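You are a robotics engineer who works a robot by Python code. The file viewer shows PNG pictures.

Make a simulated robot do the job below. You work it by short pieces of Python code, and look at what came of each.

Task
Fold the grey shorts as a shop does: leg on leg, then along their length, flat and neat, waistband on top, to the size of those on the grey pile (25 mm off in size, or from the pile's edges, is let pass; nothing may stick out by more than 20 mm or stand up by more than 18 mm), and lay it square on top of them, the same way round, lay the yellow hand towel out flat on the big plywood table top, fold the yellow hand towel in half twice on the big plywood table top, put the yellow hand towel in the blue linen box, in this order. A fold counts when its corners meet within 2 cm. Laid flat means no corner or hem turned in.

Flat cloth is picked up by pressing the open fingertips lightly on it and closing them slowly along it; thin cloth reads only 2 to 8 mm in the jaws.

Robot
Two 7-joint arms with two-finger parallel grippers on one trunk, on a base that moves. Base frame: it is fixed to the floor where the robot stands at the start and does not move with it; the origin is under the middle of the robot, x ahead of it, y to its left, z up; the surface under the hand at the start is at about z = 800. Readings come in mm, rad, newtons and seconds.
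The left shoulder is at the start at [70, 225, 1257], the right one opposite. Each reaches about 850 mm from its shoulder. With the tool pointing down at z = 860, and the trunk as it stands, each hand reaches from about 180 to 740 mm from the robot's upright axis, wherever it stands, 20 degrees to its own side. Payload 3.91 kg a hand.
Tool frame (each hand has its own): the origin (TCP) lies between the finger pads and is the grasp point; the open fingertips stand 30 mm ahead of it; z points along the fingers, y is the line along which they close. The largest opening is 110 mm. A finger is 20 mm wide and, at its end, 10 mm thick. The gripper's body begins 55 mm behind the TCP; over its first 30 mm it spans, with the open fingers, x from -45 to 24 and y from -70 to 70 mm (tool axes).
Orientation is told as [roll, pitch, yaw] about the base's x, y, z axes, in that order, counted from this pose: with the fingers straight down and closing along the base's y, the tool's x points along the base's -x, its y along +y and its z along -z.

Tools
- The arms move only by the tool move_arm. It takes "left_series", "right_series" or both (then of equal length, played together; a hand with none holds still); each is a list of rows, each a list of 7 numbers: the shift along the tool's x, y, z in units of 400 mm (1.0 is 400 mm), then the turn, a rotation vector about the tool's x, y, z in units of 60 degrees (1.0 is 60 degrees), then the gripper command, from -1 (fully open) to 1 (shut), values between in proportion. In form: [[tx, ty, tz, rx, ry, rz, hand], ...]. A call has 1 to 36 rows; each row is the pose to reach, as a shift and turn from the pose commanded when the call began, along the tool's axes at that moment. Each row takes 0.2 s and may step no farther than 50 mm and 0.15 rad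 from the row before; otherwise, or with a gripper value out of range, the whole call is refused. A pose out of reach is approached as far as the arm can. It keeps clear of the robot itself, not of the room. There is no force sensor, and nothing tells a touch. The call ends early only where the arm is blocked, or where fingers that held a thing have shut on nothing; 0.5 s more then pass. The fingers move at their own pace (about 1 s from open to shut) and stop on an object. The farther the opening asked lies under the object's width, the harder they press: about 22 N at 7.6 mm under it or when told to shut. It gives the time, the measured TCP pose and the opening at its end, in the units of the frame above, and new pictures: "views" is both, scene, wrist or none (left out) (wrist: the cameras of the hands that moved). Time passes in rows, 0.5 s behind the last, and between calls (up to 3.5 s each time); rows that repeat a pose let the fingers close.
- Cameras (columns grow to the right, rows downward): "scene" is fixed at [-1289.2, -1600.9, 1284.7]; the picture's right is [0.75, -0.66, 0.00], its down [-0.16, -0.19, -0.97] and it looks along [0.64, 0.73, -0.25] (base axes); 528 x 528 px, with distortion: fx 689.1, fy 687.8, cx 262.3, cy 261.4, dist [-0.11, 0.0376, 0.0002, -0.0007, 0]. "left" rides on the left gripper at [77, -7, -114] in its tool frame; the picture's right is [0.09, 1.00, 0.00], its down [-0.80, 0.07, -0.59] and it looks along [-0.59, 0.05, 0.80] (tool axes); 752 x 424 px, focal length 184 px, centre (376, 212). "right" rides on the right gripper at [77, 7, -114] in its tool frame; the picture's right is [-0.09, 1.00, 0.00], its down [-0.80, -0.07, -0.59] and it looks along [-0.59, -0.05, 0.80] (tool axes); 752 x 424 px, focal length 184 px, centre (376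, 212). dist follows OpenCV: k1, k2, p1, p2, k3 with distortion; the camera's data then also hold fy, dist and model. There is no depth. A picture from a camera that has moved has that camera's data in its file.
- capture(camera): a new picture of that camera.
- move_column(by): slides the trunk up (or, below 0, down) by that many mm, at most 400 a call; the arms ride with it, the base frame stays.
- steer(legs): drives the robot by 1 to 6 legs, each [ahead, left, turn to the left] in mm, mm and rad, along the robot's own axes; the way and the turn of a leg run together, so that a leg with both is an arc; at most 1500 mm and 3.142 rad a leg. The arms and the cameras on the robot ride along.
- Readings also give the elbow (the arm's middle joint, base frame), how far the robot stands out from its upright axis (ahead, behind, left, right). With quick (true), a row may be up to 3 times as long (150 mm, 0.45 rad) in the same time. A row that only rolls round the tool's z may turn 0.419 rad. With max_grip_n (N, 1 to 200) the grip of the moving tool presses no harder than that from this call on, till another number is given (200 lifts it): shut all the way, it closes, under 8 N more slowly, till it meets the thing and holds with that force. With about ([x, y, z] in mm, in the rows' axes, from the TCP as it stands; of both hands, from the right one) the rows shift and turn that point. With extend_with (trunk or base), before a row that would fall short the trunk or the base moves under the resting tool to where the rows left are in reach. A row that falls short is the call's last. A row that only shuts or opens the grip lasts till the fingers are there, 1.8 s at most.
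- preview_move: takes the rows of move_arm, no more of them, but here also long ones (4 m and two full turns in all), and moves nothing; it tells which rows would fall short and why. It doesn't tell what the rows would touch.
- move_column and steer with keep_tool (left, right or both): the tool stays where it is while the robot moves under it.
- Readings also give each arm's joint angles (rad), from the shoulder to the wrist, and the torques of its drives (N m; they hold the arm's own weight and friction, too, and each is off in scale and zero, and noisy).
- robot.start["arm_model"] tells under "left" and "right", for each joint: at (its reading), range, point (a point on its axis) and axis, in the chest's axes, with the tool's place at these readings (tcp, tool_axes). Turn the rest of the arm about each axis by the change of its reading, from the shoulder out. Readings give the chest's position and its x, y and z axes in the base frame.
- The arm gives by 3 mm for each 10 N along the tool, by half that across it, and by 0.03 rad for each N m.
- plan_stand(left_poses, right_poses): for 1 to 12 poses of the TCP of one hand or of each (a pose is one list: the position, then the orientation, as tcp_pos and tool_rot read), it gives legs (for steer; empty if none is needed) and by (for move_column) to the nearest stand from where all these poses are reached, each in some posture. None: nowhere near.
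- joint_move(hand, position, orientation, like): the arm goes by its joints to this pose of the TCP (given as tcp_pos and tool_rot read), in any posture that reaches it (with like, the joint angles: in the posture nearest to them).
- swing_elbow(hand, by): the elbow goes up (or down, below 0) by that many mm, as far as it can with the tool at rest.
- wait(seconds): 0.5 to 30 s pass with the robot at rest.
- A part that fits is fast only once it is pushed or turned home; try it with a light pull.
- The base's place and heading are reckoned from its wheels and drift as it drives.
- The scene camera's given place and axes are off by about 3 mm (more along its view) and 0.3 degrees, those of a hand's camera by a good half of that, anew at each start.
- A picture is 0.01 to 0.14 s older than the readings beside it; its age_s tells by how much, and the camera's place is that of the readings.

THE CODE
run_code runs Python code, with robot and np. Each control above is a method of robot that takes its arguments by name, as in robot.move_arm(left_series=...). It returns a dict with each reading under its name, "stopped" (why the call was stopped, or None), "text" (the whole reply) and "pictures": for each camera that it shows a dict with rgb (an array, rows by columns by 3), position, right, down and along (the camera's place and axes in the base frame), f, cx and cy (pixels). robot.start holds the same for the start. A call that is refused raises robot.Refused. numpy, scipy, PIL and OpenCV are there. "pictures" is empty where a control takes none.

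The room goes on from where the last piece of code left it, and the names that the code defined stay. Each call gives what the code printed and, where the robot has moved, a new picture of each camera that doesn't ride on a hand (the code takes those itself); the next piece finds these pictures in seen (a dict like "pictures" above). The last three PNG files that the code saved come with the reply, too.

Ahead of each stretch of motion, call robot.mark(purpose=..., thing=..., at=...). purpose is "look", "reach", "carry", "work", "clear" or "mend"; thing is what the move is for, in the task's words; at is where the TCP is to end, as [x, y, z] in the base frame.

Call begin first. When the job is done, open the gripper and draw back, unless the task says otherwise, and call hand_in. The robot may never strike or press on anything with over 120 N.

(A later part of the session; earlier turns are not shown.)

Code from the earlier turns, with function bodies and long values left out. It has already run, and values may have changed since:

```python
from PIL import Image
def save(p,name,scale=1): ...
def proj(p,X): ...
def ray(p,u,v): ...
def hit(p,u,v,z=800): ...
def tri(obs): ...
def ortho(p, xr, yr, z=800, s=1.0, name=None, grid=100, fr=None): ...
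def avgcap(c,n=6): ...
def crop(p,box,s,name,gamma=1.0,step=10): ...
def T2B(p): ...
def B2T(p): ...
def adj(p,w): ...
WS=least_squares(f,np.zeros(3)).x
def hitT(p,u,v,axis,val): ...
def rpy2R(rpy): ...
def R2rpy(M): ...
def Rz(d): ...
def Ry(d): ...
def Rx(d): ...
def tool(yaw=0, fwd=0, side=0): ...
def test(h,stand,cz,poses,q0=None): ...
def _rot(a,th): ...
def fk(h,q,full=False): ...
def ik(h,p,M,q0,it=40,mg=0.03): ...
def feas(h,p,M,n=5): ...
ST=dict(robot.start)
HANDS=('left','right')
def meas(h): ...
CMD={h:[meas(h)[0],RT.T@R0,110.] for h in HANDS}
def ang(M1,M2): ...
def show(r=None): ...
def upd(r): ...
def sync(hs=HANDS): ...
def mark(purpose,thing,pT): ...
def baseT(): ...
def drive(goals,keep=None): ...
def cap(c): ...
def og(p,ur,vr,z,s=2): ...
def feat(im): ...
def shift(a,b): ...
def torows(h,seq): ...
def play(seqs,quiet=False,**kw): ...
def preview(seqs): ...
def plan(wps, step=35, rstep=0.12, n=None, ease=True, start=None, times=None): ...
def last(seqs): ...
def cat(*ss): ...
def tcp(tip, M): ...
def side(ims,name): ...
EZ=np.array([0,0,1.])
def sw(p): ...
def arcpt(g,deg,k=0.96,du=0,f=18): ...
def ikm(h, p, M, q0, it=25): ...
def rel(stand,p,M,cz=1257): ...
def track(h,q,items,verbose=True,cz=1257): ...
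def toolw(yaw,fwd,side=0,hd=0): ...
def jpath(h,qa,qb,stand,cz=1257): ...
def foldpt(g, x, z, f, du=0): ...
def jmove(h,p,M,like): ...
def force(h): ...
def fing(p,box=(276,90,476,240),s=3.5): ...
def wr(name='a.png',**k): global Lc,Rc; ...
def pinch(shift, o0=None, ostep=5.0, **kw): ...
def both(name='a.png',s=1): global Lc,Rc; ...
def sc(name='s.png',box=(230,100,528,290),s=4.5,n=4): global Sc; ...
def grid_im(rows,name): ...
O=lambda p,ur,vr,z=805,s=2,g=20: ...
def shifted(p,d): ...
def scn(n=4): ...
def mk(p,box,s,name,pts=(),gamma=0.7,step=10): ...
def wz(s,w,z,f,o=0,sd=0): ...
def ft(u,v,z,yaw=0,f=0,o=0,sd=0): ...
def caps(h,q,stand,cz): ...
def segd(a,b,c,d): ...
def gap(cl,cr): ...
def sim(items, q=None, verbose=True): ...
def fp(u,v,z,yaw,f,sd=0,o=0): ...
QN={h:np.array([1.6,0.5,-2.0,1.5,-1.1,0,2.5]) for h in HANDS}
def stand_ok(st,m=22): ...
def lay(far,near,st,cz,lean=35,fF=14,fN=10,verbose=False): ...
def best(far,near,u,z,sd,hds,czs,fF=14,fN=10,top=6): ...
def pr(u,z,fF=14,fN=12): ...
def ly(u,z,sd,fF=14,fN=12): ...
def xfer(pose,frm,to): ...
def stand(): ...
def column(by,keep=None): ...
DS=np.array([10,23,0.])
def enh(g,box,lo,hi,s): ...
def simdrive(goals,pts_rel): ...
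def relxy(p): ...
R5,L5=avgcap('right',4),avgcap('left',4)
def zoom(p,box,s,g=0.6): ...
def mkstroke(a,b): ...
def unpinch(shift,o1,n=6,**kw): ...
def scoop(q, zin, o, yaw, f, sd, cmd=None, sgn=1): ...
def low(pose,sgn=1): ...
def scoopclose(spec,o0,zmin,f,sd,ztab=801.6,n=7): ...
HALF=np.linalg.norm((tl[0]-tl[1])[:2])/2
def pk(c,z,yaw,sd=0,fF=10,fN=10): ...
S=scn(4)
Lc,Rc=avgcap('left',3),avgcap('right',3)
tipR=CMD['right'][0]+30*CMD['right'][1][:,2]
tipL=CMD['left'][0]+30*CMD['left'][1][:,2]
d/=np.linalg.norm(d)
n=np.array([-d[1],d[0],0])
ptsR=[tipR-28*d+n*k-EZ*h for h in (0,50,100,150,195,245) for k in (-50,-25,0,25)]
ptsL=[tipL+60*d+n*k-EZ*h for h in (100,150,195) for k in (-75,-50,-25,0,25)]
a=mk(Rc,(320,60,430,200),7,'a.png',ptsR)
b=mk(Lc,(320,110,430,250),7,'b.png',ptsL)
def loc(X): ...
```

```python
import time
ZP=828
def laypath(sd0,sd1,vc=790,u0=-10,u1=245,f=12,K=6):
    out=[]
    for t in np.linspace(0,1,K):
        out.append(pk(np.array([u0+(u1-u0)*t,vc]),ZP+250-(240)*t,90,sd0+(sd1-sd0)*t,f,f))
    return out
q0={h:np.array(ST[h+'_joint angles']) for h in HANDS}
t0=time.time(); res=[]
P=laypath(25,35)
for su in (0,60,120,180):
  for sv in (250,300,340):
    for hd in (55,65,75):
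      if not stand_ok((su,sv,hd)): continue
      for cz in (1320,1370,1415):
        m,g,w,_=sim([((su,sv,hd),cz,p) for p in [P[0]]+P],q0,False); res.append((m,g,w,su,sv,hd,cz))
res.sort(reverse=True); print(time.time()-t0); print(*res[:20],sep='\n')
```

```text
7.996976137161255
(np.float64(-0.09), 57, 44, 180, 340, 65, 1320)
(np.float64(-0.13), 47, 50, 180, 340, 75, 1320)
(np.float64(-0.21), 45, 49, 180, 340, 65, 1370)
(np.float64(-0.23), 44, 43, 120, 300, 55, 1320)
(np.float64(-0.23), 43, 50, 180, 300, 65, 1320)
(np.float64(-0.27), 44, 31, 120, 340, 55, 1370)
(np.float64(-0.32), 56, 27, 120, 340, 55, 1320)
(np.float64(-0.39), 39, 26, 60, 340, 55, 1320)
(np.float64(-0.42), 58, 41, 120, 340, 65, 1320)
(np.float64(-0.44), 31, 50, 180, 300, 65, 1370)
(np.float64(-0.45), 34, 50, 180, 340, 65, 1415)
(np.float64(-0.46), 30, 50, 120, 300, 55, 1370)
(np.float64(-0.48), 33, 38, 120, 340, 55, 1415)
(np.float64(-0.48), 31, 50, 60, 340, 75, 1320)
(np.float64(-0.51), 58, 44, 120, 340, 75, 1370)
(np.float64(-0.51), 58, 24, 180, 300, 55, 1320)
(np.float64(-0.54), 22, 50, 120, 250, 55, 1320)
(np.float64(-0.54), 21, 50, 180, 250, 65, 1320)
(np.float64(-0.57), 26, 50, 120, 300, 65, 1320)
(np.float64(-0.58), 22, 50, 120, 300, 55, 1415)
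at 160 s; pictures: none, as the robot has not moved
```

```python
for st,cz in [((-50,255,60),1400),((0,280,60),1400),((60,300,60),1370),((140,305,60),1340),((180,340,65),1320)]:
    print(st,cz); r=sim([(st,cz,p) for p in [P[0]]+P],q0,True)
```

```text
(-50, 255, 60) 1400
   l [ 1.8  0.2 -2.4  1.1 -1.4  0.3  2.8] 0.1 r [ 1.5  0.1 -1.6  1.6 -1.  -0.   2.6] 0.45 gap 58 wall 50
   l [ 1.8  0.2 -2.4  1.1 -1.4  0.3  2.8] 0.1 r [ 1.5  0.1 -1.6  1.6 -1.  -0.   2.6] 0.45 gap 58 wall 50
   l [ 1.6 -0.  -2.5  0.7 -1.4  0.4  2.7] 0.07 r [ 1.4  0.2 -1.7  1.6 -0.9 -0.   2.4] 0.55 gap 58 wall 50
   l [ 1.3 -0.3 -2.6  0.  -1.5  0.4  2.5] -0.34 r [ 1.3  0.3 -1.7  1.5 -0.9  0.   2.2] 0.61 gap 30 wall 74
   l [ 1.2 -0.4 -2.6  0.  -1.5  0.4  2.6] -0.93 r [ 1.2  0.4 -1.7  1.3 -0.8  0.1  2. ] 0.63 gap 4 wall 111
   l [ 1.1 -0.4 -2.6  0.  -1.5  0.5  2.7] -1.56 r [ 1.1  0.4 -1.7  1.1 -0.8  0.3  1.8] 0.69 gap 21 wall 142
   l [ 1.1 -0.4 -2.6  0.  -1.5  0.5  2.7] -2.22 r [ 1.1  0.3 -1.8  0.7 -0.7  0.6  1.7] 0.67 gap 66 wall 166
(0, 280, 60) 1400
   l [ 1.9  0.4 -2.4  1.4 -1.4  0.2  2.9] 0.07 r [ 1.4  0.  -1.6  1.6 -1.1 -0.2  2.6] 0.37 gap 58 wall 50
   l [ 1.9  0.4 -2.4  1.4 -1.4  0.2  2.9] 0.07 r [ 1.4  0.  -1.6  1.6 -1.1 -0.2  2.6] 0.37 gap 58 wall 50
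   l [ 1.7  0.2 -2.4  1.1 -1.4  0.2  2.9] 0.09 r [ 1.3  0.2 -1.7  1.6 -1.  -0.1  2.5] 0.51 gap 58 wall 50
   l [ 1.5 -0.1 -2.4  0.6 -1.4  0.3  2.8] 0.07 r [ 1.2  0.3 -1.7  1.6 -0.9 -0.1  2.3] 0.59 gap 58 wall 50
   l [ 1.3 -0.2 -2.6  0.4 -1.4  0.4  2.8] -0.46 r [ 1.1  0.4 -1.7  1.5 -0.8 -0.   2. ] 0.65 gap 29 wall 79
   l [ 1.3 -0.3 -2.6  0.4 -1.4  0.4  2.9] -1.1 r [ 1.   0.4 -1.6  1.3 -0.8  0.1  1.8] 0.67 gap 9 wall 113
   l [ 1.2 -0.3 -2.6  0.4 -1.2  0.3  3. ] -1.37 r [ 1.   0.4 -1.7  1.  -0.7  0.3  1.7] 0.73 gap 29 wall 116
(60, 300, 60) 1370
   l [ 2.1  0.6 -2.4  1.7 -1.4  0.1  3. ] 0.05 r [ 1.4 -0.1 -1.5  1.6 -1.2 -0.2  2.8] 0.24 gap 58 wall 50
   l [ 2.1  0.6 -2.4  1.7 -1.4  0.1  3. ] 0.05 r [ 1.4 -0.1 -1.5  1.6 -1.2 -0.2  2.8] 0.24 gap 58 wall 50
   l [ 1.9  0.4 -2.3  1.5 -1.4  0.1  3. ] 0.02 r [ 1.3  0.  -1.6  1.7 -1.1 -0.2  2.6] 0.4 gap 58 wall 50
   l [ 1.7  0.2 -2.3  1.2 -1.4  0.1  3. ] 0.04 r [ 1.2  0.2 -1.6  1.7 -0.9 -0.2  2.4] 0.54 gap 58 wall 50
   l [ 1.5 -0.1 -2.4  0.7 -1.4  0.3  2.8] 0.07 r [ 1.1  0.3 -1.6  1.6 -0.8 -0.1  2.2] 0.62 gap 58 wall 50
   l [ 1.1 -0.3 -2.6  0.  -1.5  0.4  2.6] -0.41 r [ 1.   0.4 -1.6  1.5 -0.8 -0.   2. ] 0.67 gap 32 wall 76
   l [ 1.1 -0.4 -2.6  0.  -1.5  0.4  2.7] -1.06 r [ 0.9  0.4 -1.6  1.3 -0.8  0.1  1.8] 0.69 gap 13 wall 110
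(140, 305, 60) 1340
   l [ 2.3  0.8 -2.5  1.8 -1.4  0.   2.8] 0.02 r [ 1.5 -0.4 -1.5  1.5 -1.2 -0.2  2.9] 0.0 gap 58 wall 50
   l [ 2.3  0.8 -2.5  1.8 -1.4  0.   2.8] 0.02 r [ 1.5 -0.4 -1.5  1.5 -1.2 -0.2  2.9] 0.0 gap 58 wall 50
   l [ 2.   0.6 -2.5  1.7 -1.4  0.   3. ] 0.05 r [ 1.3 -0.2 -1.5  1.6 -1.1 -0.3  2.7] 0.2 gap 58 wall 50
   l [ 1.8  0.5 -2.3  1.5 -1.4  0.   3. ] 0.02 r [ 1.2 -0.  -1.6  1.6 -1.  -0.3  2.5] 0.4 gap 59 wall 50
   l [ 1.6  0.3 -2.3  1.2 -1.4  0.   3. ] 0.03 r [ 1.1  0.2 -1.6  1.6 -0.9 -0.3  2.3] 0.55 gap 58 wall 50
   l [ 1.4 -0.  -2.4  0.8 -1.4  0.2  2.9] 0.08 r [ 1.   0.3 -1.6  1.6 -0.8 -0.2  2.1] 0.63 gap 59 wall 50
   l [ 1.1 -0.3 -2.6  0.1 -1.5  0.3  2.6] -0.37 r [ 0.9  0.4 -1.6  1.4 -0.8 -0.1  1.9] 0.69 gap 36 wall 73
(180, 340, 65) 1320
   l [ 2.4  0.8 -2.5  2.  -1.5  0.   2.8] 0.0 r [ 1.4 -0.4 -1.4  1.5 -1.3 -0.3  3. ] -0.09 gap 57 wall 50
   l [ 2.4  0.8 -2.5  2.  -1.5  0.   2.8] 0.0 r [ 1.4 -0.4 -1.4  1.5 -1.3 -0.3  3. ] -0.09 gap 57 wall 50
   l [ 2.1  0.6 -2.5  1.9 -1.4  0.   3. ] 0.02 r [ 1.2 -0.2 -1.4  1.7 -1.3 -0.5  2.9] 0.13 gap 58 wall 50
   l [ 1.9  0.5 -2.3  1.7 -1.5 -0.   3. ] -0.06 r [ 1.1 -0.  -1.5  1.8 -1.1 -0.5  2.7] 0.29 gap 63 wall 45
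   l [ 1.7  0.3 -2.3  1.4 -1.5 -0.   3. ] -0.07 r [ 1.   0.2 -1.5  1.8 -1.  -0.4  2.5] 0.48 gap 64 wall 44
   l [ 1.5  0.  -2.3  1.1 -1.4  0.1  3. ] 0.01 r [ 0.9  0.4 -1.5  1.8 -0.9 -0.4  2.2] 0.61 gap 59 wall 50
   l [ 1.2 -0.3 -2.5  0.4 -1.4  0.2  2.8] 0.02 r [ 0.8  0.5 -1.5  1.7 -0.7 -0.2  2. ] 0.72 gap 58 wall 50
at 160 s; pictures: none, as the robot has not moved
```

```python
S1=(-15,272,60.0)
cur=stand()
tgt=pk(np.array([95,742.]),1133,90,25,12,12)
tg={h:xfer(tgt[h],S1,cur) for h in HANDS}
print({h:tg[h][0].round(0) for h in HANDS})
sq=plan({h:[tg[h]] for h in HANDS},step=22,rstep=0.07); print(len(sq['left']))
preview(sq)
sim([(cur,1415,{h:sq[h][i] for h in HANDS}) for i in range(0,len(sq['left']),2)],q0)
tl=tg['left'][0]+30*tg['left'][1][:,2]; tr=tg['right'][0]+30*tg['right'][1][:,2]
simdrive([S1],[relxy(tl),relxy(tr),relxy(tl+ (tl-tr)*0.3)])
```

```text
{'left': array([ 694.,  390., 1160.]), 'right': array([ 483.,  344., 1160.])}
8
preview: every row is in reach
   l [ 1.8  0.3 -2.1  1.1 -1.3  0.2  2.8] 0.17 r [ 1.9  0.  -1.9  1.7 -1.2  0.1  2.8] 0.25 gap 59 wall 340
   l [ 1.9  0.3 -2.2  1.1 -1.3  0.3  2.9] 0.12 r [ 1.8  0.1 -1.8  1.7 -1.1  0.1  2.7] 0.27 gap 59 wall 340
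   l [ 1.9  0.2 -2.3  1.2 -1.4  0.3  2.9] 0.05 r [ 1.7  0.3 -1.7  1.9 -1.1  0.1  2.7] 0.31 gap 59 wall 340
   l [ 1.9  0.1 -2.3  1.2 -1.4  0.4  3. ] 0.02 r [ 1.6  0.4 -1.7  1.9 -1.   0.   2.6] 0.35 gap 58 wall 340
[ 86. 385.] -8 True [[664.0, 499.0], [464.0, 418.0], [723.0, 523.0]]
[ 65. 378.] 2 True [[614.0, 587.0], [431.0, 474.0], [669.0, 621.0]]
[ 44. 367.] 11 True [[551.0, 666.0], [389.0, 523.0], [599.0, 709.0]]
[ 26. 352.] 21 True [[475.0, 733.0], [339.0, 565.0], [515.0, 783.0]]
[ 11. 335.] 31 True [[389.0, 786.0], [284.0, 598.0], [420.0, 842.0]]
[ -1. 316.] 41 True [[295.0, 824.0], [223.0, 621.0], [316.0, 885.0]]
[-10. 294.] 50 True [[196.0, 845.0], [160.0, 633.0], [207.0, 909.0]]
[-15. 272.] 60 True [[95.0, 850.0], [95.0, 634.0], [95.0, 914.0]]
at 160 s; pictures: scene
```

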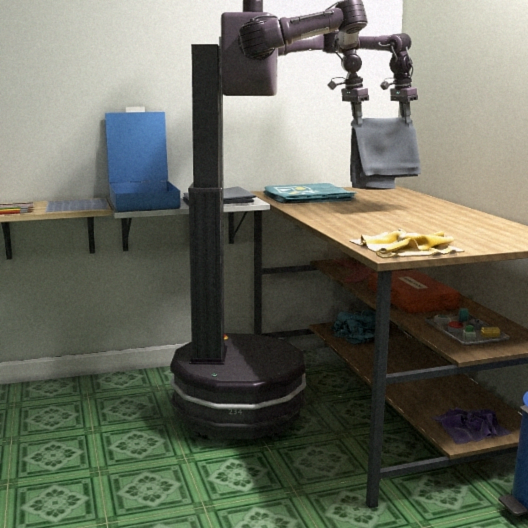

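```python
S1=(-15,275,57.0)
tg={h:xfer(tgt[h],S1,cur) for h in HANDS}
sq=plan({h:[tg[h]] for h in HANDS},step=20,rstep=0.06); print(len(sq['left']))
r=preview(sq)
if 'every row' in r['text']:
    mark('carry','grey shorts',tg['right'][0]); play(sq)
    Lc,Rc=avgcap('left',3),avgcap('right',3); S=scn(4)
    def tips(): return [CMD[h][0]+30*CMD[h][1][:,2] for h in HANDS]
    tipL,tipR=tips(); d=(tipL-tipR); d[2]=0; d/=np.linalg.norm(d); n=np.array([-d[1],d[0],0])
    ptsR=[tipR-15*d+n*k-EZ*h for h in (0,50,100,150,185,235) for k in (-50,-25,0,25)]
    ptsL=[tipL+40*d+n*k-EZ*h for h in (100,150,185) for k in (-75,-50,-25,0,25)]
    a=mk(Rc,(270,50,420,200),5,'a.png',ptsR); b=mk(Lc,(270,80,420,230),5,'b.png',ptsL)
    side([a.rotate(180),b.rotate(180)],'a.png')
    mk(S,(320,100,420,200),10,'b.png',[tipR,tipL])
```

```text
10
preview: left hand would fall short: row 8, 9, 10 (row 8: joint 5, 7 at its end (1 is at the shoulder); short by 7.0 mm and 0.035 rad; the last pose is in reach with the trunk moved by -100.0 mm; with extend_with the robot looks for a place from which the rows are in reach)
at 160 s; pictures: scene
```

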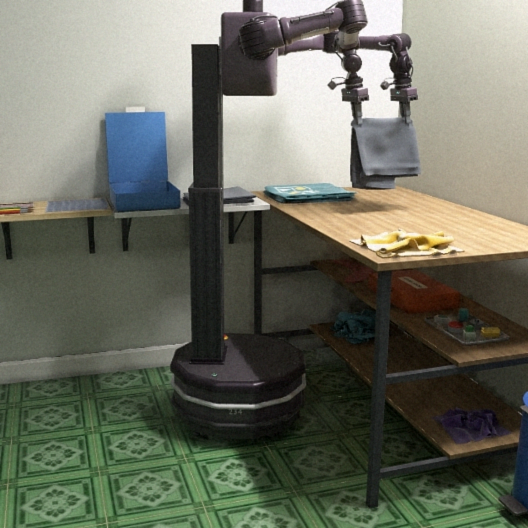

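```python
def best(h,st,cz,pose,q=None):
    q,e,m=ikm(h,*rel(st,pose[0],pose[1],cz),QN[h] if q is None else q,it=30); return (m if e<2 else -e/100),q
for cz in (1250,1320,1400):
  for (f,yw) in ((12,90),(22,90),(12,102),(22,102)):
    o=[]
    for sd in (0,15,25,35):
        m,q=best('left',(-15,275,60),cz,fp(20,895,1030,yw,f,sd)); o.append(f'{m:.2f} {np.round(q,1)}')
    print(cz,f,yw,*o,sep=' | ')
print()
for cz in (1200,1260,1320):
  for (f,yw) in ((12,90),(22,90),(12,102),(22,102)):
    o=[]
    for sd in (0,15,25,35):
        m,q=best('left',(170,335,60),cz,fp(240,895,838,yw,f,sd)); o.append(f'{m:.2f} {np.round(q,1)}')
    print(cz,f,yw,*o,sep=' | ')
```

```text
1250 | 12 | 90 | 0.10 [ 2.1  0.7 -2.1  1.6 -1.3  0.2  2.9] | 0.08 [ 2.2  0.4 -2.4  1.5 -1.4  0.3  2.9] | 0.06 [ 2.1  0.2 -2.5  1.3 -1.4  0.5  2.9] | -0.12 [ 2.1  0.1 -2.6  1.3 -1.5  0.5  2.8]
1250 | 22 | 90 | 0.02 [ 2.   0.8 -2.   1.8 -1.4 -0.1  3. ] | 0.00 [ 2.1  0.5 -2.2  1.6 -1.5  0.   3. ] | 0.01 [ 2.1  0.3 -2.4  1.5 -1.4  0.2  3. ] | 0.02 [ 2.1  0.1 -2.5  1.4 -1.4  0.3  2.9]
1250 | 12 | 102 | -0.13 [ 2.   0.7 -1.9  1.5 -1.5  0.1  3. ] | -0.06 [ 2.1  0.4 -2.3  1.3 -1.5  0.4  3. ] | 0.01 [ 2.1  0.1 -2.5  1.2 -1.5  0.6  3. ] | -0.37 [ 2.1  0.1 -2.6  1.2 -1.5  0.6  3. ]
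1250 | 22 | 102 | -0.35 [ 1.9  0.8 -1.9  1.6 -1.5 -0.1  3. ] | -0.31 [ 2.1  0.4 -2.3  1.4 -1.5  0.2  3. ] | -0.17 [ 2.1  0.2 -2.5  1.3 -1.5  0.4  3. ] | -0.20 [ 2.1  0.1 -2.6  1.3 -1.5  0.4  3. ]
1320 | 12 | 90 | 0.13 [ 1.8  0.8 -2.   1.6 -1.3 -0.   2.9] | 0.07 [ 1.9  0.5 -2.2  1.4 -1.4  0.2  2.9] | 0.08 [ 2.   0.2 -2.4  1.3 -1.4  0.3  2.9] | 0.00 [ 1.9  0.  -2.6  1.1 -1.5  0.4  2.8]
1320 | 22 | 90 | 0.06 [ 1.7  0.9 -1.8  1.7 -1.4 -0.3  2.9] | 0.00 [ 1.8  0.6 -2.1  1.6 -1.5 -0.2  3. ] | 0.00 [ 1.9  0.3 -2.3  1.4 -1.5 -0.   3. ] | 0.01 [ 1.9  0.1 -2.5  1.3 -1.4  0.2  3. ]
1320 | 12 | 102 | -0.06 [ 1.7  0.8 -1.7  1.5 -1.5 -0.1  3. ] | -0.08 [ 1.9  0.4 -2.2  1.3 -1.5  0.2  3. ] | 0.00 [ 1.9  0.2 -2.4  1.1 -1.5  0.4  3. ] | -0.21 [ 1.9  0.1 -2.6  1.1 -1.5  0.5  3. ]
1320 | 22 | 102 | -0.25 [ 1.6  0.8 -1.6  1.6 -1.5 -0.4  3. ] | -0.32 [ 1.8  0.5 -2.1  1.3 -1.5 -0.   3. ] | -0.24 [ 1.9  0.2 -2.4  1.2 -1.5  0.2  3. ] | -0.11 [ 1.9  0.  -2.6  1.1 -1.5  0.4  3. ]
1400 | 12 | 90 | 0.20 [ 1.6  0.8 -1.8  1.5 -1.2 -0.2  2.8] | 0.10 [ 1.7  0.5 -2.1  1.3 -1.3 -0.   2.9] | 0.09 [ 1.7  0.3 -2.3  1.2 -1.4  0.1  2.9] | 0.04 [ 1.7  0.  -2.5  0.9 -1.4  0.3  2.9]
1400 | 22 | 90 | 0.18 [ 1.4  0.9 -1.6  1.6 -1.3 -0.5  2.8] | 0.04 [ 1.6  0.6 -2.   1.5 -1.4 -0.3  3. ] | 0.01 [ 1.7  0.4 -2.2  1.3 -1.4 -0.2  3. ] | 0.01 [ 1.7  0.1 -2.4  1.2 -1.4  0.   3. ]
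1400 | 12 | 102 | 0.05 [ 1.4  0.8 -1.6  1.4 -1.4 -0.3  3. ] | 0.00 [ 1.6  0.5 -2.   1.2 -1.5 -0.1  3. ] | 0.01 [ 1.7  0.2 -2.3  1.  -1.4  0.2  3. ] | -0.10 [ 1.6 -0.  -2.6  0.8 -1.5  0.5  2.9]
1400 | 22 | 102 | 0.00 [ 1.2  0.8 -1.4  1.5 -1.5 -0.6  3. ] | -0.20 [ 1.5  0.5 -1.9  1.3 -1.5 -0.3  3. ] | -0.18 [ 1.6  0.2 -2.2  1.  -1.5 -0.   3. ] | -0.04 [ 1.6 -0.  -2.5  0.9 -1.5  0.3  3. ]

1200 | 12 | 90 | 0.03 [ 1.4  0.8 -1.6  1.6 -1.4 -0.3  3. ] | -0.11 [ 1.6  0.5 -1.9  1.4 -1.5 -0.1  3. ] | -0.13 [ 1.7  0.2 -2.2  1.2 -1.5  0.1  3. ] | -0.04 [ 1.7 -0.  -2.5  1.1 -1.5  0.4  3. ]
1200 | 22 | 90 | -0.05 [ 1.2  0.8 -1.4  1.7 -1.5 -0.6  3. ] | -0.31 [ 1.5  0.5 -1.9  1.5 -1.5 -0.4  3. ] | -0.36 [ 1.7  0.3 -2.1  1.3 -1.5 -0.1  3. ] | -0.28 [ 1.7 -0.  -2.4  1.1 -1.5  0.2  3. ]
1200 | 12 | 102 | -0.29 [ 1.3  0.7 -1.4  1.5 -1.5 -0.4  3. ] | -0.41 [ 1.6  0.4 -2.   1.2 -1.5  0.   3. ] | -0.32 [ 1.7  0.1 -2.4  1.  -1.5  0.4  3. ] | -0.20 [ 1.7 -0.1 -2.6  0.9 -1.5  0.6  3. ]
1200 | 22 | 102 | -0.42 [ 1.1  0.8 -1.2  1.6 -1.5 -0.7  3. ] | -0.63 [ 1.5  0.4 -1.9  1.3 -1.5 -0.3  3. ] | -0.56 [ 1.7  0.1 -2.3  1.  -1.5  0.2  3. ] | -0.61 [ 1.6 -0.2 -2.6  0.8 -1.5  0.6  3. ]
1260 | 12 | 90 | 0.13 [ 1.2  0.7 -1.6  1.5 -1.3 -0.4  2.9] | 0.01 [ 1.4  0.4 -1.9  1.3 -1.4 -0.3  3. ] | 0.00 [ 1.5  0.2 -2.1  1.1 -1.5 -0.1  3. ] | 0.01 [ 1.5 -0.1 -2.4  0.9 -1.5  0.2  3. ]
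1260 | 22 | 90 | 0.12 [ 1.1  0.7 -1.4  1.6 -1.4 -0.7  2.9] | -0.13 [ 1.3  0.5 -1.7  1.4 -1.5 -0.6  3. ] | -0.22 [ 1.5  0.3 -2.   1.2 -1.5 -0.3  3. ] | -0.19 [ 1.5 -0.  -2.4  1.  -1.5 -0.   3. ]
1260 | 12 | 102 | -0.04 [ 1.1  0.7 -1.3  1.5 -1.5 -0.6  3. ] | -0.25 [ 1.4  0.4 -1.8  1.1 -1.5 -0.2  3. ] | -0.21 [ 1.5  0.1 -2.2  0.8 -1.5  0.2  3. ] | -0.08 [ 1.5 -0.1 -2.6  0.7 -1.5  0.5  3. ]
1260 | 22 | 102 | -0.14 [ 0.9  0.7 -1.1  1.5 -1.5 -0.9  3. ] | -0.42 [ 1.3  0.4 -1.7  1.2 -1.5 -0.5  3. ] | -0.42 [ 1.4  0.1 -2.1  0.9 -1.5 -0.1  3. ] | -0.40 [ 1.4 -0.2 -2.6  0.6 -1.5  0.4  3. ]
1320 | 12 | 90 | 0.26 [ 1.1  0.7 -1.5  1.4 -1.2 -0.5  2.7] | 0.10 [ 1.3  0.4 -1.8  1.2 -1.4 -0.4  2.9] | 0.07 [ 1.4  0.2 -2.1  1.  -1.4 -0.2  2.9] | 0.05 [ 1.3 -0.1 -2.5  0.6 -1.4  0.2  2.9]
1320 | 22 | 90 | 0.29 [ 0.8  0.7 -1.1  1.5 -1.2 -0.9  2.6] | 0.06 [ 1.2  0.4 -1.6  1.3 -1.4 -0.7  2.9] | 0.00 [ 1.3  0.2 -1.9  1.1 -1.5 -0.5  3. ] | 0.00 [ 1.3 -0.  -2.2  0.8 -1.5 -0.2  3. ]
1320 | 12 | 102 | 0.13 [ 0.9  0.6 -1.2  1.3 -1.3 -0.7  2.9] | 0.00 [ 1.2  0.4 -1.6  1.  -1.5 -0.4  3. ] | 0.00 [ 1.3  0.1 -2.   0.7 -1.5 -0.1  3. ] | -0.09 [ 1.3 -0.2 -2.6  0.4 -1.5  0.4  2.9]
1320 | 22 | 102 | 0.19 [ 0.5  0.5 -0.6  1.4 -1.3 -1.3  2.5] | -0.12 [ 1.1  0.4 -1.5  1.1 -1.5 -0.7  3. ] | -0.17 [ 1.2  0.1 -1.9  0.8 -1.5 -0.4  3. ] | -0.03 [ 1.3 -0.2 -2.5  0.5 -1.5  0.2  3. ]
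at 160 s; pictures: none, as the robot has not moved
```

```python
def pk2(u,vc,z,sd,fL=8,fR=10,yL=90,yR=90,line=90,sdL=None):
    dd=np.array([np.cos(np.radians(line)),np.sin(np.radians(line))])*HALF; c=np.array([u,vc])
    return {'left':fp(*(c+dd),z,yL,fL,sd if sdL is None else sdL),'right':fp(*(c-dd),z,yR,fR,sd)}
PA=[pk2(95,742,1133,25,yL=86),pk2(-15,788,1085,25,yL=86),pk2(40,788,1010,25,yL=86),pk2(100,788,960,25,yL=86)]
PB=[pk2(100,788,960,25,yL=86),pk2(170,788,890,30,yL=86),pk2(245,788,838,35,yL=86)]
def ev(st,cz,PP):
    ms={h:[] for h in HANDS}; q=dict(QN)
    for p in PP:
        for h in HANDS: m,q[h]=best(h,st,cz,p[h],q[h]); ms[h].append(m)
    return round(min(min(ms['left']),min(ms['right'])-0.1),2),np.round(ms['left'],2),np.round(ms['right'],2)
res=[]
for su in (-20,30,80):
  for sv in (270,300,330):
    for hd in (62,68,74):
      for cz in (1340,1415):
        res.append((*ev((su,sv,hd),cz,PA),su,sv,hd,cz))
res.sort(key=lambda x:-x[0]); print(*res[:10],sep='\n')
res=[]
for su in (120,160,200):
  for sv in (300,330,360):
    for hd in (62,68,74):
      if not stand_ok((su,sv,hd)): continue
      for cz in (1280,1340,1400):
        res.append((*ev((su,sv,hd),cz,PB),su,sv,hd,cz))
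res.sort(key=lambda x:-x[0]); print(*res[:10],sep='\n')
```

```text
(np.float64(0.08), array([0.1 , 0.13, 0.17, 0.16]), array([0.18, 0.3 , 0.46, 0.55]), 80, 270, 68, 1415)
(np.float64(0.07), array([0.07, 0.09, 0.1 , 0.09]), array([0.22, 0.22, 0.4 , 0.54]), -20, 300, 62, 1340)
(np.float64(0.07), array([0.07, 0.13, 0.16, 0.14]), array([0.29, 0.32, 0.47, 0.56]), 30, 270, 62, 1415)
(np.float64(0.06), array([0.06, 0.09, 0.13, 0.11]), array([0.19, 0.23, 0.39, 0.52]), 30, 270, 62, 1340)
(np.float64(0.06), array([0.06, 0.11, 0.16, 0.18]), array([0.24, 0.17, 0.34, 0.49]), 80, 270, 62, 1415)
(np.float64(0.05), array([0.05, 0.13, 0.14, 0.12]), array([0.2 , 0.27, 0.48, 0.57]), 30, 300, 68, 1415)
(np.float64(0.04), array([0.07, 0.11, 0.11, 0.07]), array([0.14, 0.19, 0.35, 0.52]), 30, 270, 68, 1340)
(np.float64(0.03), array([0.03, 0.08, 0.1 , 0.11]), array([0.14, 0.18, 0.35, 0.51]), 30, 300, 62, 1340)
(np.float64(0.03), array([0.08, 0.07, 0.13, 0.13]), array([0.13, 0.17, 0.34, 0.47]), 80, 270, 62, 1340)
(np.float64(0.03), array([0.03, 0.13, 0.15, 0.15]), array([0.13, 0.24, 0.43, 0.54]), 80, 300, 68, 1415)
(np.float64(0.06), array([0.08, 0.07, 0.06]), array([0.25, 0.54, 0.7 ]), 200, 330, 62, 1340)
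(np.float64(0.05), array([0.11, 0.11, 0.05]), array([0.2 , 0.48, 0.63]), 200, 300, 62, 1280)
(np.float64(0.04), array([0.04, 0.04, 0.04]), array([0.29, 0.57, 0.73]), 200, 360, 68, 1340)
(np.float64(0.03), array([0.08, 0.03, 0.06]), array([0.22, 0.49, 0.63]), 200, 330, 62, 1280)
(np.float64(0.03), array([0.1 , 0.07, 0.03]), array([0.16, 0.47, 0.64]), 200, 330, 68, 1280)
(np.float64(0.0), array([0.03, 0.03, 0.  ]), array([0.22, 0.52, 0.65]), 160, 330, 62, 1280)
(np.float64(0.0), array([0.01, 0.  , 0.06]), array([0.28, 0.57, 0.71]), 200, 360, 62, 1340)
(np.float64(0.0), array([0.02, 0.  , 0.04]), array([0.1 , 0.45, 0.63]), 200, 360, 68, 1280)
(np.float64(-0.02), array([ 0.05,  0.07, -0.02]), array([0.32, 0.58, 0.75]), 200, 360, 62, 1400)
(np.float64(-0.03), array([ 0.  ,  0.01, -0.03]), array([0.11, 0.48, 0.61]), 160, 360, 68, 1280)
at 160 s; pictures: none, as the robot has not moved
```

```python
res=[]
for su in (130,160,190):
  for sv in (260,280,300):
    for hd in (60,65,70):
      a=ev((su,sv,hd),1415,PA[1:]); b=max([(*ev((su,sv,hd),cz,PB),cz) for cz in (1230,1270,1310)],key=lambda x:x[0])
      res.append((min(a[0],b[0]),su,sv,hd,a[1:],b[1:]))
res.sort(key=lambda x:-x[0]); print(*res[:6],sep='\n')
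S1=(50,262,64.0)
tgt=pk2(105,745,1133,25,yL=86)
tg={h:xfer(tgt[h],S1,cur) for h in HANDS}
sq=plan({h:[tg[h]] for h in HANDS},step=20,rstep=0.06); print(len(sq['left']),{h:tg[h][0].round(0) for h in HANDS})
r=preview(sq)
sim([(cur,1415,{h:sq[h][i] for h in HANDS}) for i in range(1,len(sq['left']),2)],q0)
tl=tg['left'][0]+30*tg['left'][1][:,2]; tr=tg['right'][0]+30*tg['right'][1][:,2]
simdrive([S1],[relxy(tl),relxy(tr),relxy(tl+ (tl-tr)*0.3)])
```

```text
(np.float64(-0.1), 190, 300, 70, (array([0.13, 0.19, 0.2 ]), array([0.01, 0.21, 0.4 ])), (array([ 0.13,  0.1 , -0.1 ]), array([0.11, 0.36, 0.6 ]), 1230))
(np.float64(-0.12), 160, 300, 65, (array([0.11, 0.17, 0.19]), array([0.01, 0.21, 0.4 ])), (array([ 0.09,  0.09, -0.12]), array([0.17, 0.42, 0.62]), 1230))
(np.float64(-0.14), 130, 300, 60, (array([0.09, 0.15, 0.16]), array([0.02, 0.21, 0.38])), (array([ 0.08,  0.07, -0.14]), array([0.22, 0.47, 0.62]), 1230))
(np.float64(-0.17), 190, 280, 70, (array([0.15, 0.19, 0.21]), array([-0.03,  0.19,  0.37])), (array([ 0.12,  0.09, -0.17]), array([0.16, 0.39, 0.6 ]), 1230))
(np.float64(-0.19), 160, 280, 65, (array([0.12, 0.18, 0.19]), array([-0.02,  0.18,  0.36])), (array([ 0.11,  0.08, -0.19]), array([0.21, 0.44, 0.62]), 1230))
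(np.float64(-0.21), 130, 280, 60, (array([0.09, 0.17, 0.18]), array([0.  , 0.18, 0.34])), (array([ 0.09,  0.08, -0.21]), array([0.26, 0.5 , 0.61]), 1230))
9 {'left': array([ 698.,  406., 1160.]), 'right': array([ 485.,  375., 1160.])}
preview: every row is in reach
   l [ 1.9  0.3 -2.1  1.1 -1.3  0.3  2.8] 0.18 r [ 1.8  0.1 -1.8  1.7 -1.2  0.1  2.8] 0.25 gap 60 wall 340
   l [ 1.9  0.2 -2.2  1.2 -1.3  0.3  2.9] 0.15 r [ 1.8  0.1 -1.8  1.7 -1.1  0.1  2.8] 0.24 gap 60 wall 340
   l [ 1.9  0.2 -2.3  1.2 -1.3  0.4  2.9] 0.12 r [ 1.6  0.2 -1.7  1.8 -1.1  0.   2.7] 0.26 gap 60 wall 340
   l [ 2.   0.1 -2.4  1.2 -1.4  0.4  2.9] 0.1 r [ 1.5  0.3 -1.6  1.9 -1.1 -0.   2.7] 0.28 gap 60 wall 340
[ 92. 380.] -8 True [[670.0, 514.0], [466.0, 446.0], [732.0, 534.0]]
[ 78. 368.] 3 True [[623.0, 602.0], [434.0, 499.0], [679.0, 633.0]]
[ 65. 353.] 13 True [[560.0, 681.0], [392.0, 546.0], [610.0, 721.0]]
[ 56. 337.] 23 True [[484.0, 747.0], [343.0, 584.0], [527.0, 796.0]]
[ 49. 319.] 33 True [[398.0, 798.0], [288.0, 613.0], [431.0, 854.0]]
[ 46. 300.] 44 True [[304.0, 834.0], [229.0, 632.0], [327.0, 894.0]]
[ 46. 281.] 54 True [[205.0, 852.0], [167.0, 640.0], [217.0, 916.0]]
[ 50. 262.] 64 True [[105.0, 853.0], [105.0, 637.0], [105.0, 917.0]]
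at 160 s; pictures: scene
```

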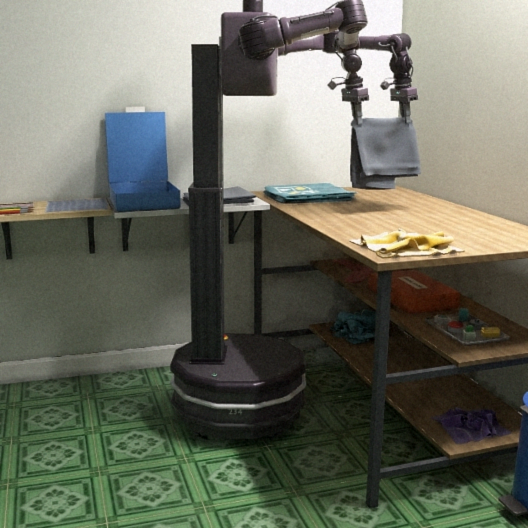

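```python
mark('carry','grey shorts',tg['right'][0]); play(sq)
def tips(): return [CMD[h][0]+30*CMD[h][1][:,2] for h in HANDS]
def hang(boxS=(320,100,420,200)):
    global Lc,Rc,S,tipL,tipR,d,n
    Lc,Rc=avgcap('left',3),avgcap('right',3); S=scn(4)
    tipL,tipR=tips(); d=(tipL-tipR); d[2]=0; d/=np.linalg.norm(d); n=np.array([-d[1],d[0],0])
    ptsR=[tipR-15*d+n*k-EZ*h for h in (0,50,100,150,185,235) for k in (-50,-25,0,25)]
    ptsL=[tipL+40*d+n*k-EZ*h for h in (100,150,185) for k in (-75,-50,-25,0,25)]
    a=mk(Rc,(270,50,420,200),5,'a.png',ptsR); b=mk(Lc,(270,80,420,230),5,'b.png',ptsL)
    side([a.rotate(180),b.rotate(180)],'a.png')
    mk(S,boxS,10,'b.png',[tipR,tipL])
hang()
```

```text
t 161.9 stopped: None | base T [109.2 389.1] -17.9 chest z 1415.2
  left [ 697.3  405.3 1161.6] err [-1.2 -0.3  1.7] [-0.  0. -0.] open 8.2 q [ 1.95  0.14 -2.3   1.29 -1.46  0.34  2.9 ] elb [ 523.  522. 1513.]
  right [ 483.1  373.9 1160.4] err [-1.9 -0.8  0.6] [ 0.1  0.2 -0.1] open 7.4 q [ 1.64  0.34 -1.7   1.98 -0.98  0.01  2.8 ] elb [ 357.   -9. 1434.]
at 163 s; pictures: scene, a.png, b.png
```

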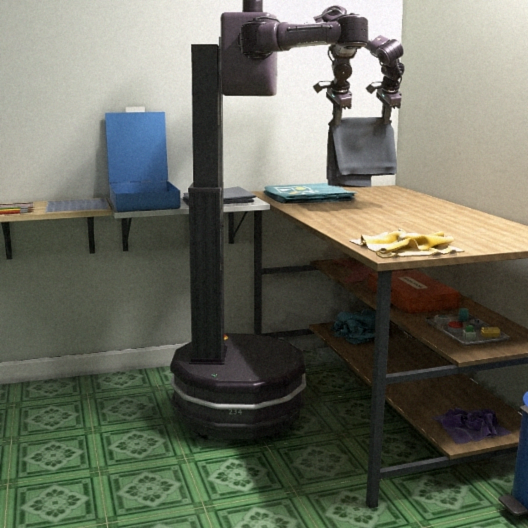

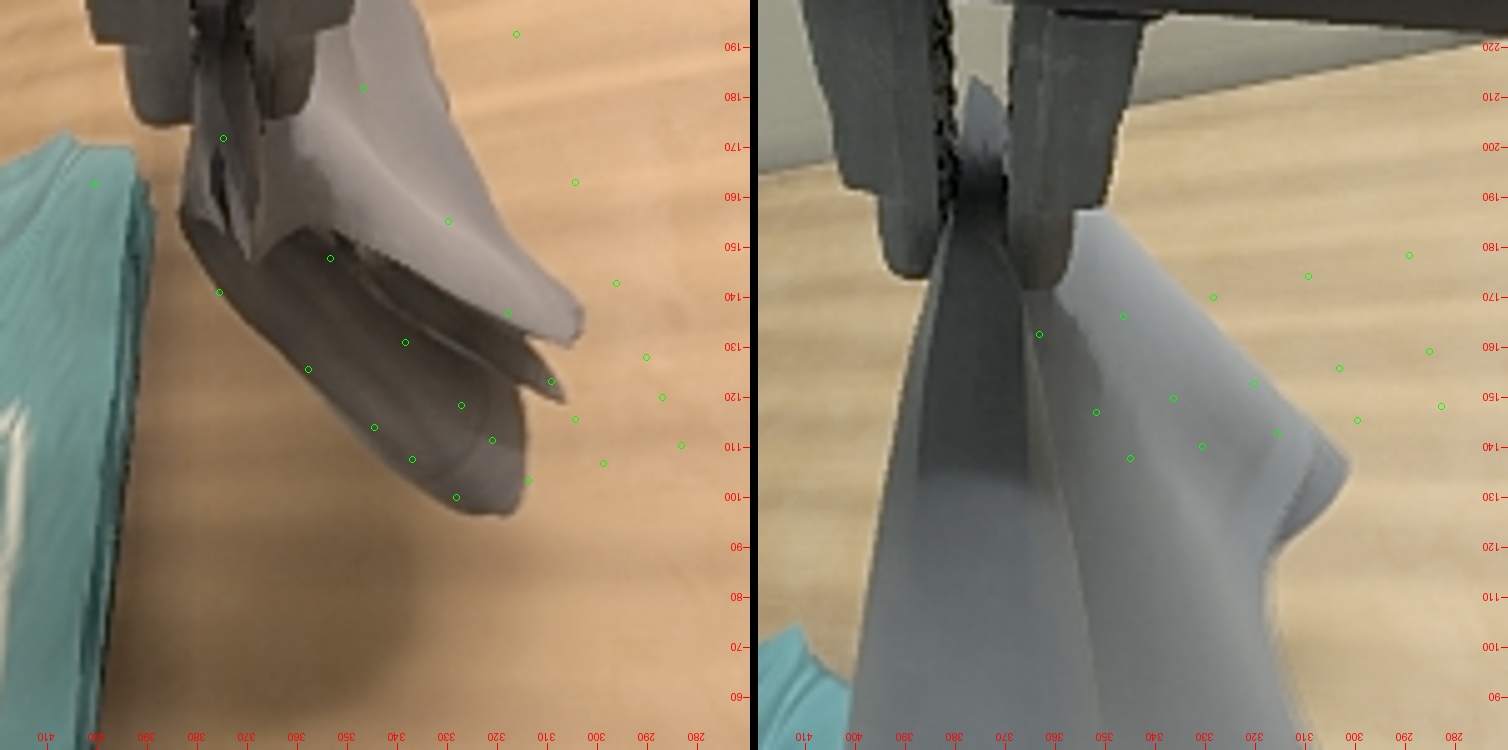

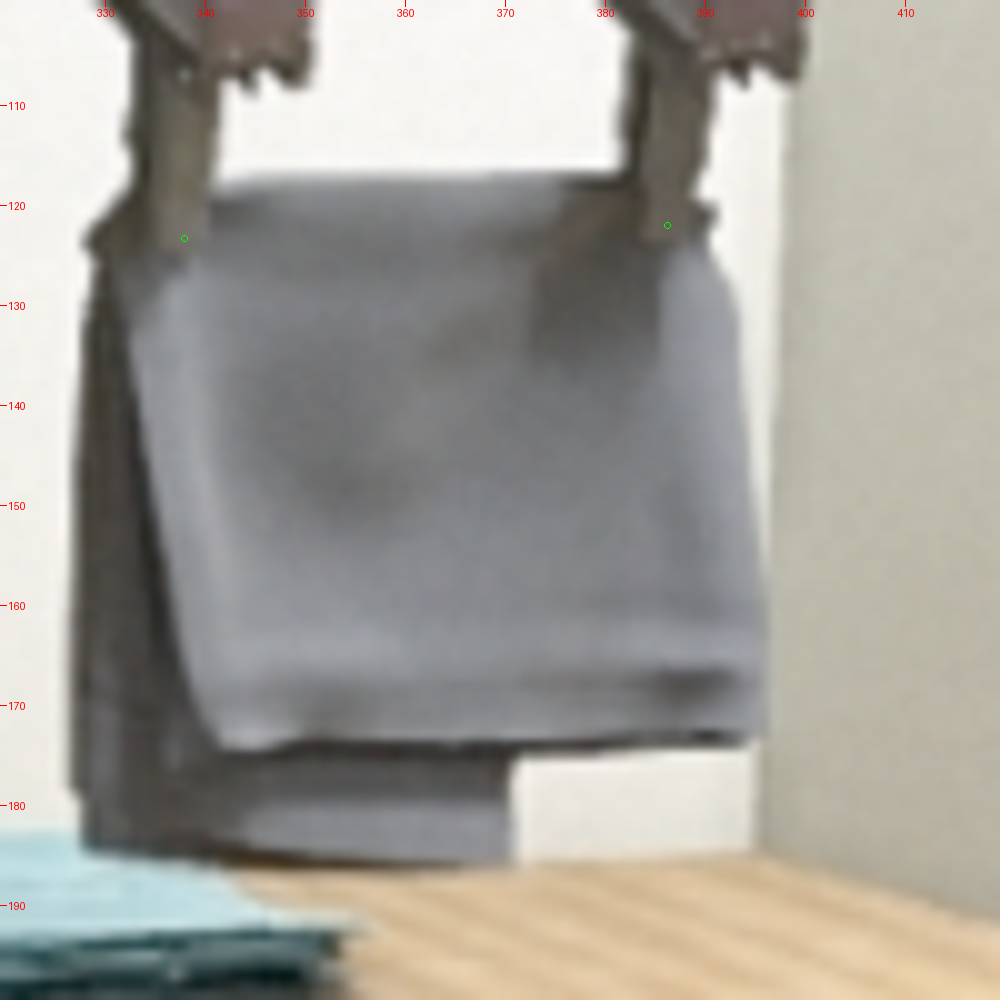

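```python
for nm,obs in [('hem in outer leg',[(Rc,305,130.5),(S,341.5,174.3)]),('hem in inner leg',[(Rc,306.5,119),(S,336,176)]),('hem far',[(Lc,298.5,136),(S,396,173)]),('waist near',[(Rc,318,96.5),(S,328,184.5)])]:
    X,e=tri(obs); print(nm,loc(X),e)
```

```text
hem in outer leg [   2.  -31. -183.] [array([ 0.1, -1.3]), array([ 0.5, -0.1])]
hem in inner leg [ -13.  -21. -189.] [array([ 0.4, -3. ]), array([ 1.1, -0.3])]
hem far [ 240.  -46. -189.] [array([ 0.6, -2. ]), array([ 0.8, -0.3])]
waist near [ -28.   10. -225.] [array([ 0.4, -2.3]), array([ 0.9, -0.1])]
at 163 s; pictures: none, as the robot has not moved
```

```python
mark('carry','grey shorts',tgt['right'][0])
drive([S1])
Lc,Rc=avgcap('left',3),avgcap('right',3)
side([O(Lc,(-120,400),(560,1000),z=828,s=1.7),O(Rc,(-120,400),(560,1000),z=828,s=1.7)],'a.png')
side([Image.fromarray(p['rgb']).rotate(180) for p in (Lc,Rc)],'b.png')
```

```text
[[-113.64472696841446, -102.20137896208733, 1.428584993317675]]
t 167.2 stopped: None | base T [ 51.3 256.9] 64.1 chest z 1415.2
  left [ 117.8  844.  1161.2] err [ 0.1 -1.2  1.7] [-0. -0. -0.] open 8.2 q [ 1.94  0.13 -2.3   1.28 -1.46  0.34  2.89] elb [ -21.  686. 1512.]
  right [ 119.3  627.3 1160.3] err [ 0.6 -2.   0.6] [-0.2  0.2 -0.1] open 7.3 q [ 1.64  0.34 -1.7   1.97 -0.98  0.02  2.8 ] elb [ 481.  450. 1433.]
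at 168 s; pictures: scene, a.png, b.png
```

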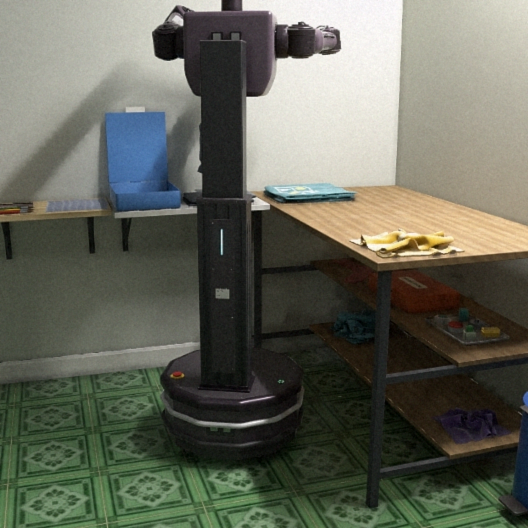

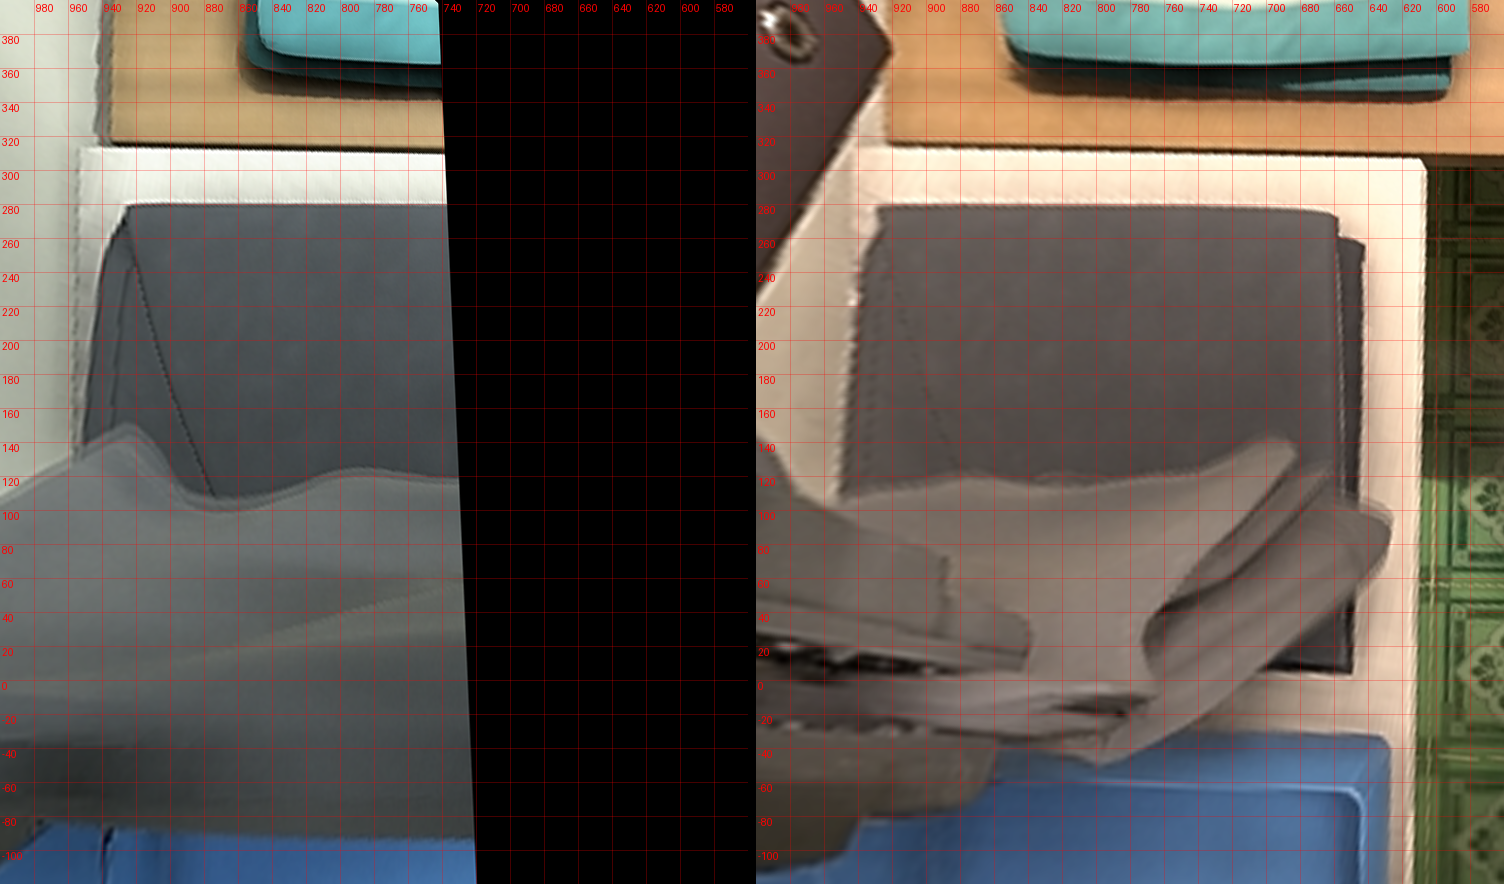

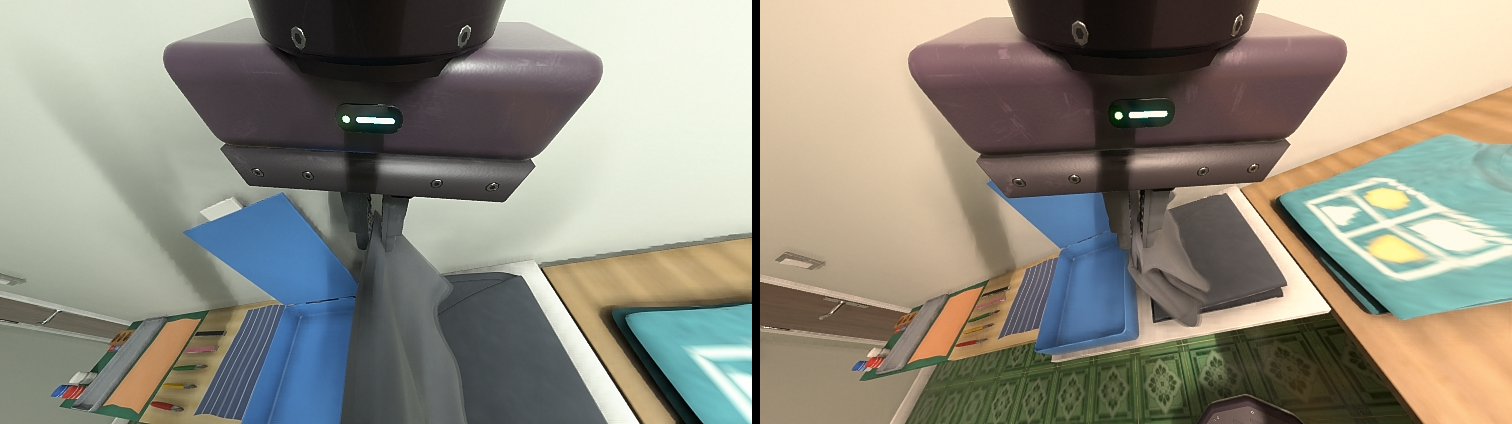

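```python
def G(im,g=0.6): return Image.fromarray((255*(np.asarray(im)/255.)**g).astype(np.uint8))
side([G(O(L5,(-120,400),(560,1000),z=828,s=1.7)),G(O(R5,(-120,400),(560,1000),z=828,s=1.7))],'a.png')
print(B2T(L5['position']),B2T(R5['position']),B2T(Lc['position']),B2T(Rc['position']))
G(O(Rc,(-80,320),(590,790),z=828,s=3.2,g=10)).save('b.png')
```

```text
[  63.40867064  750.21412309 1275.5       ] [  51.82028332  524.65535186 1279.1       ] [ 163.06610464  748.8445069  1250.5       ] [ 156.30200381  532.39486625 1253.5       ]
at 168 s; pictures: a.png, b.png
```

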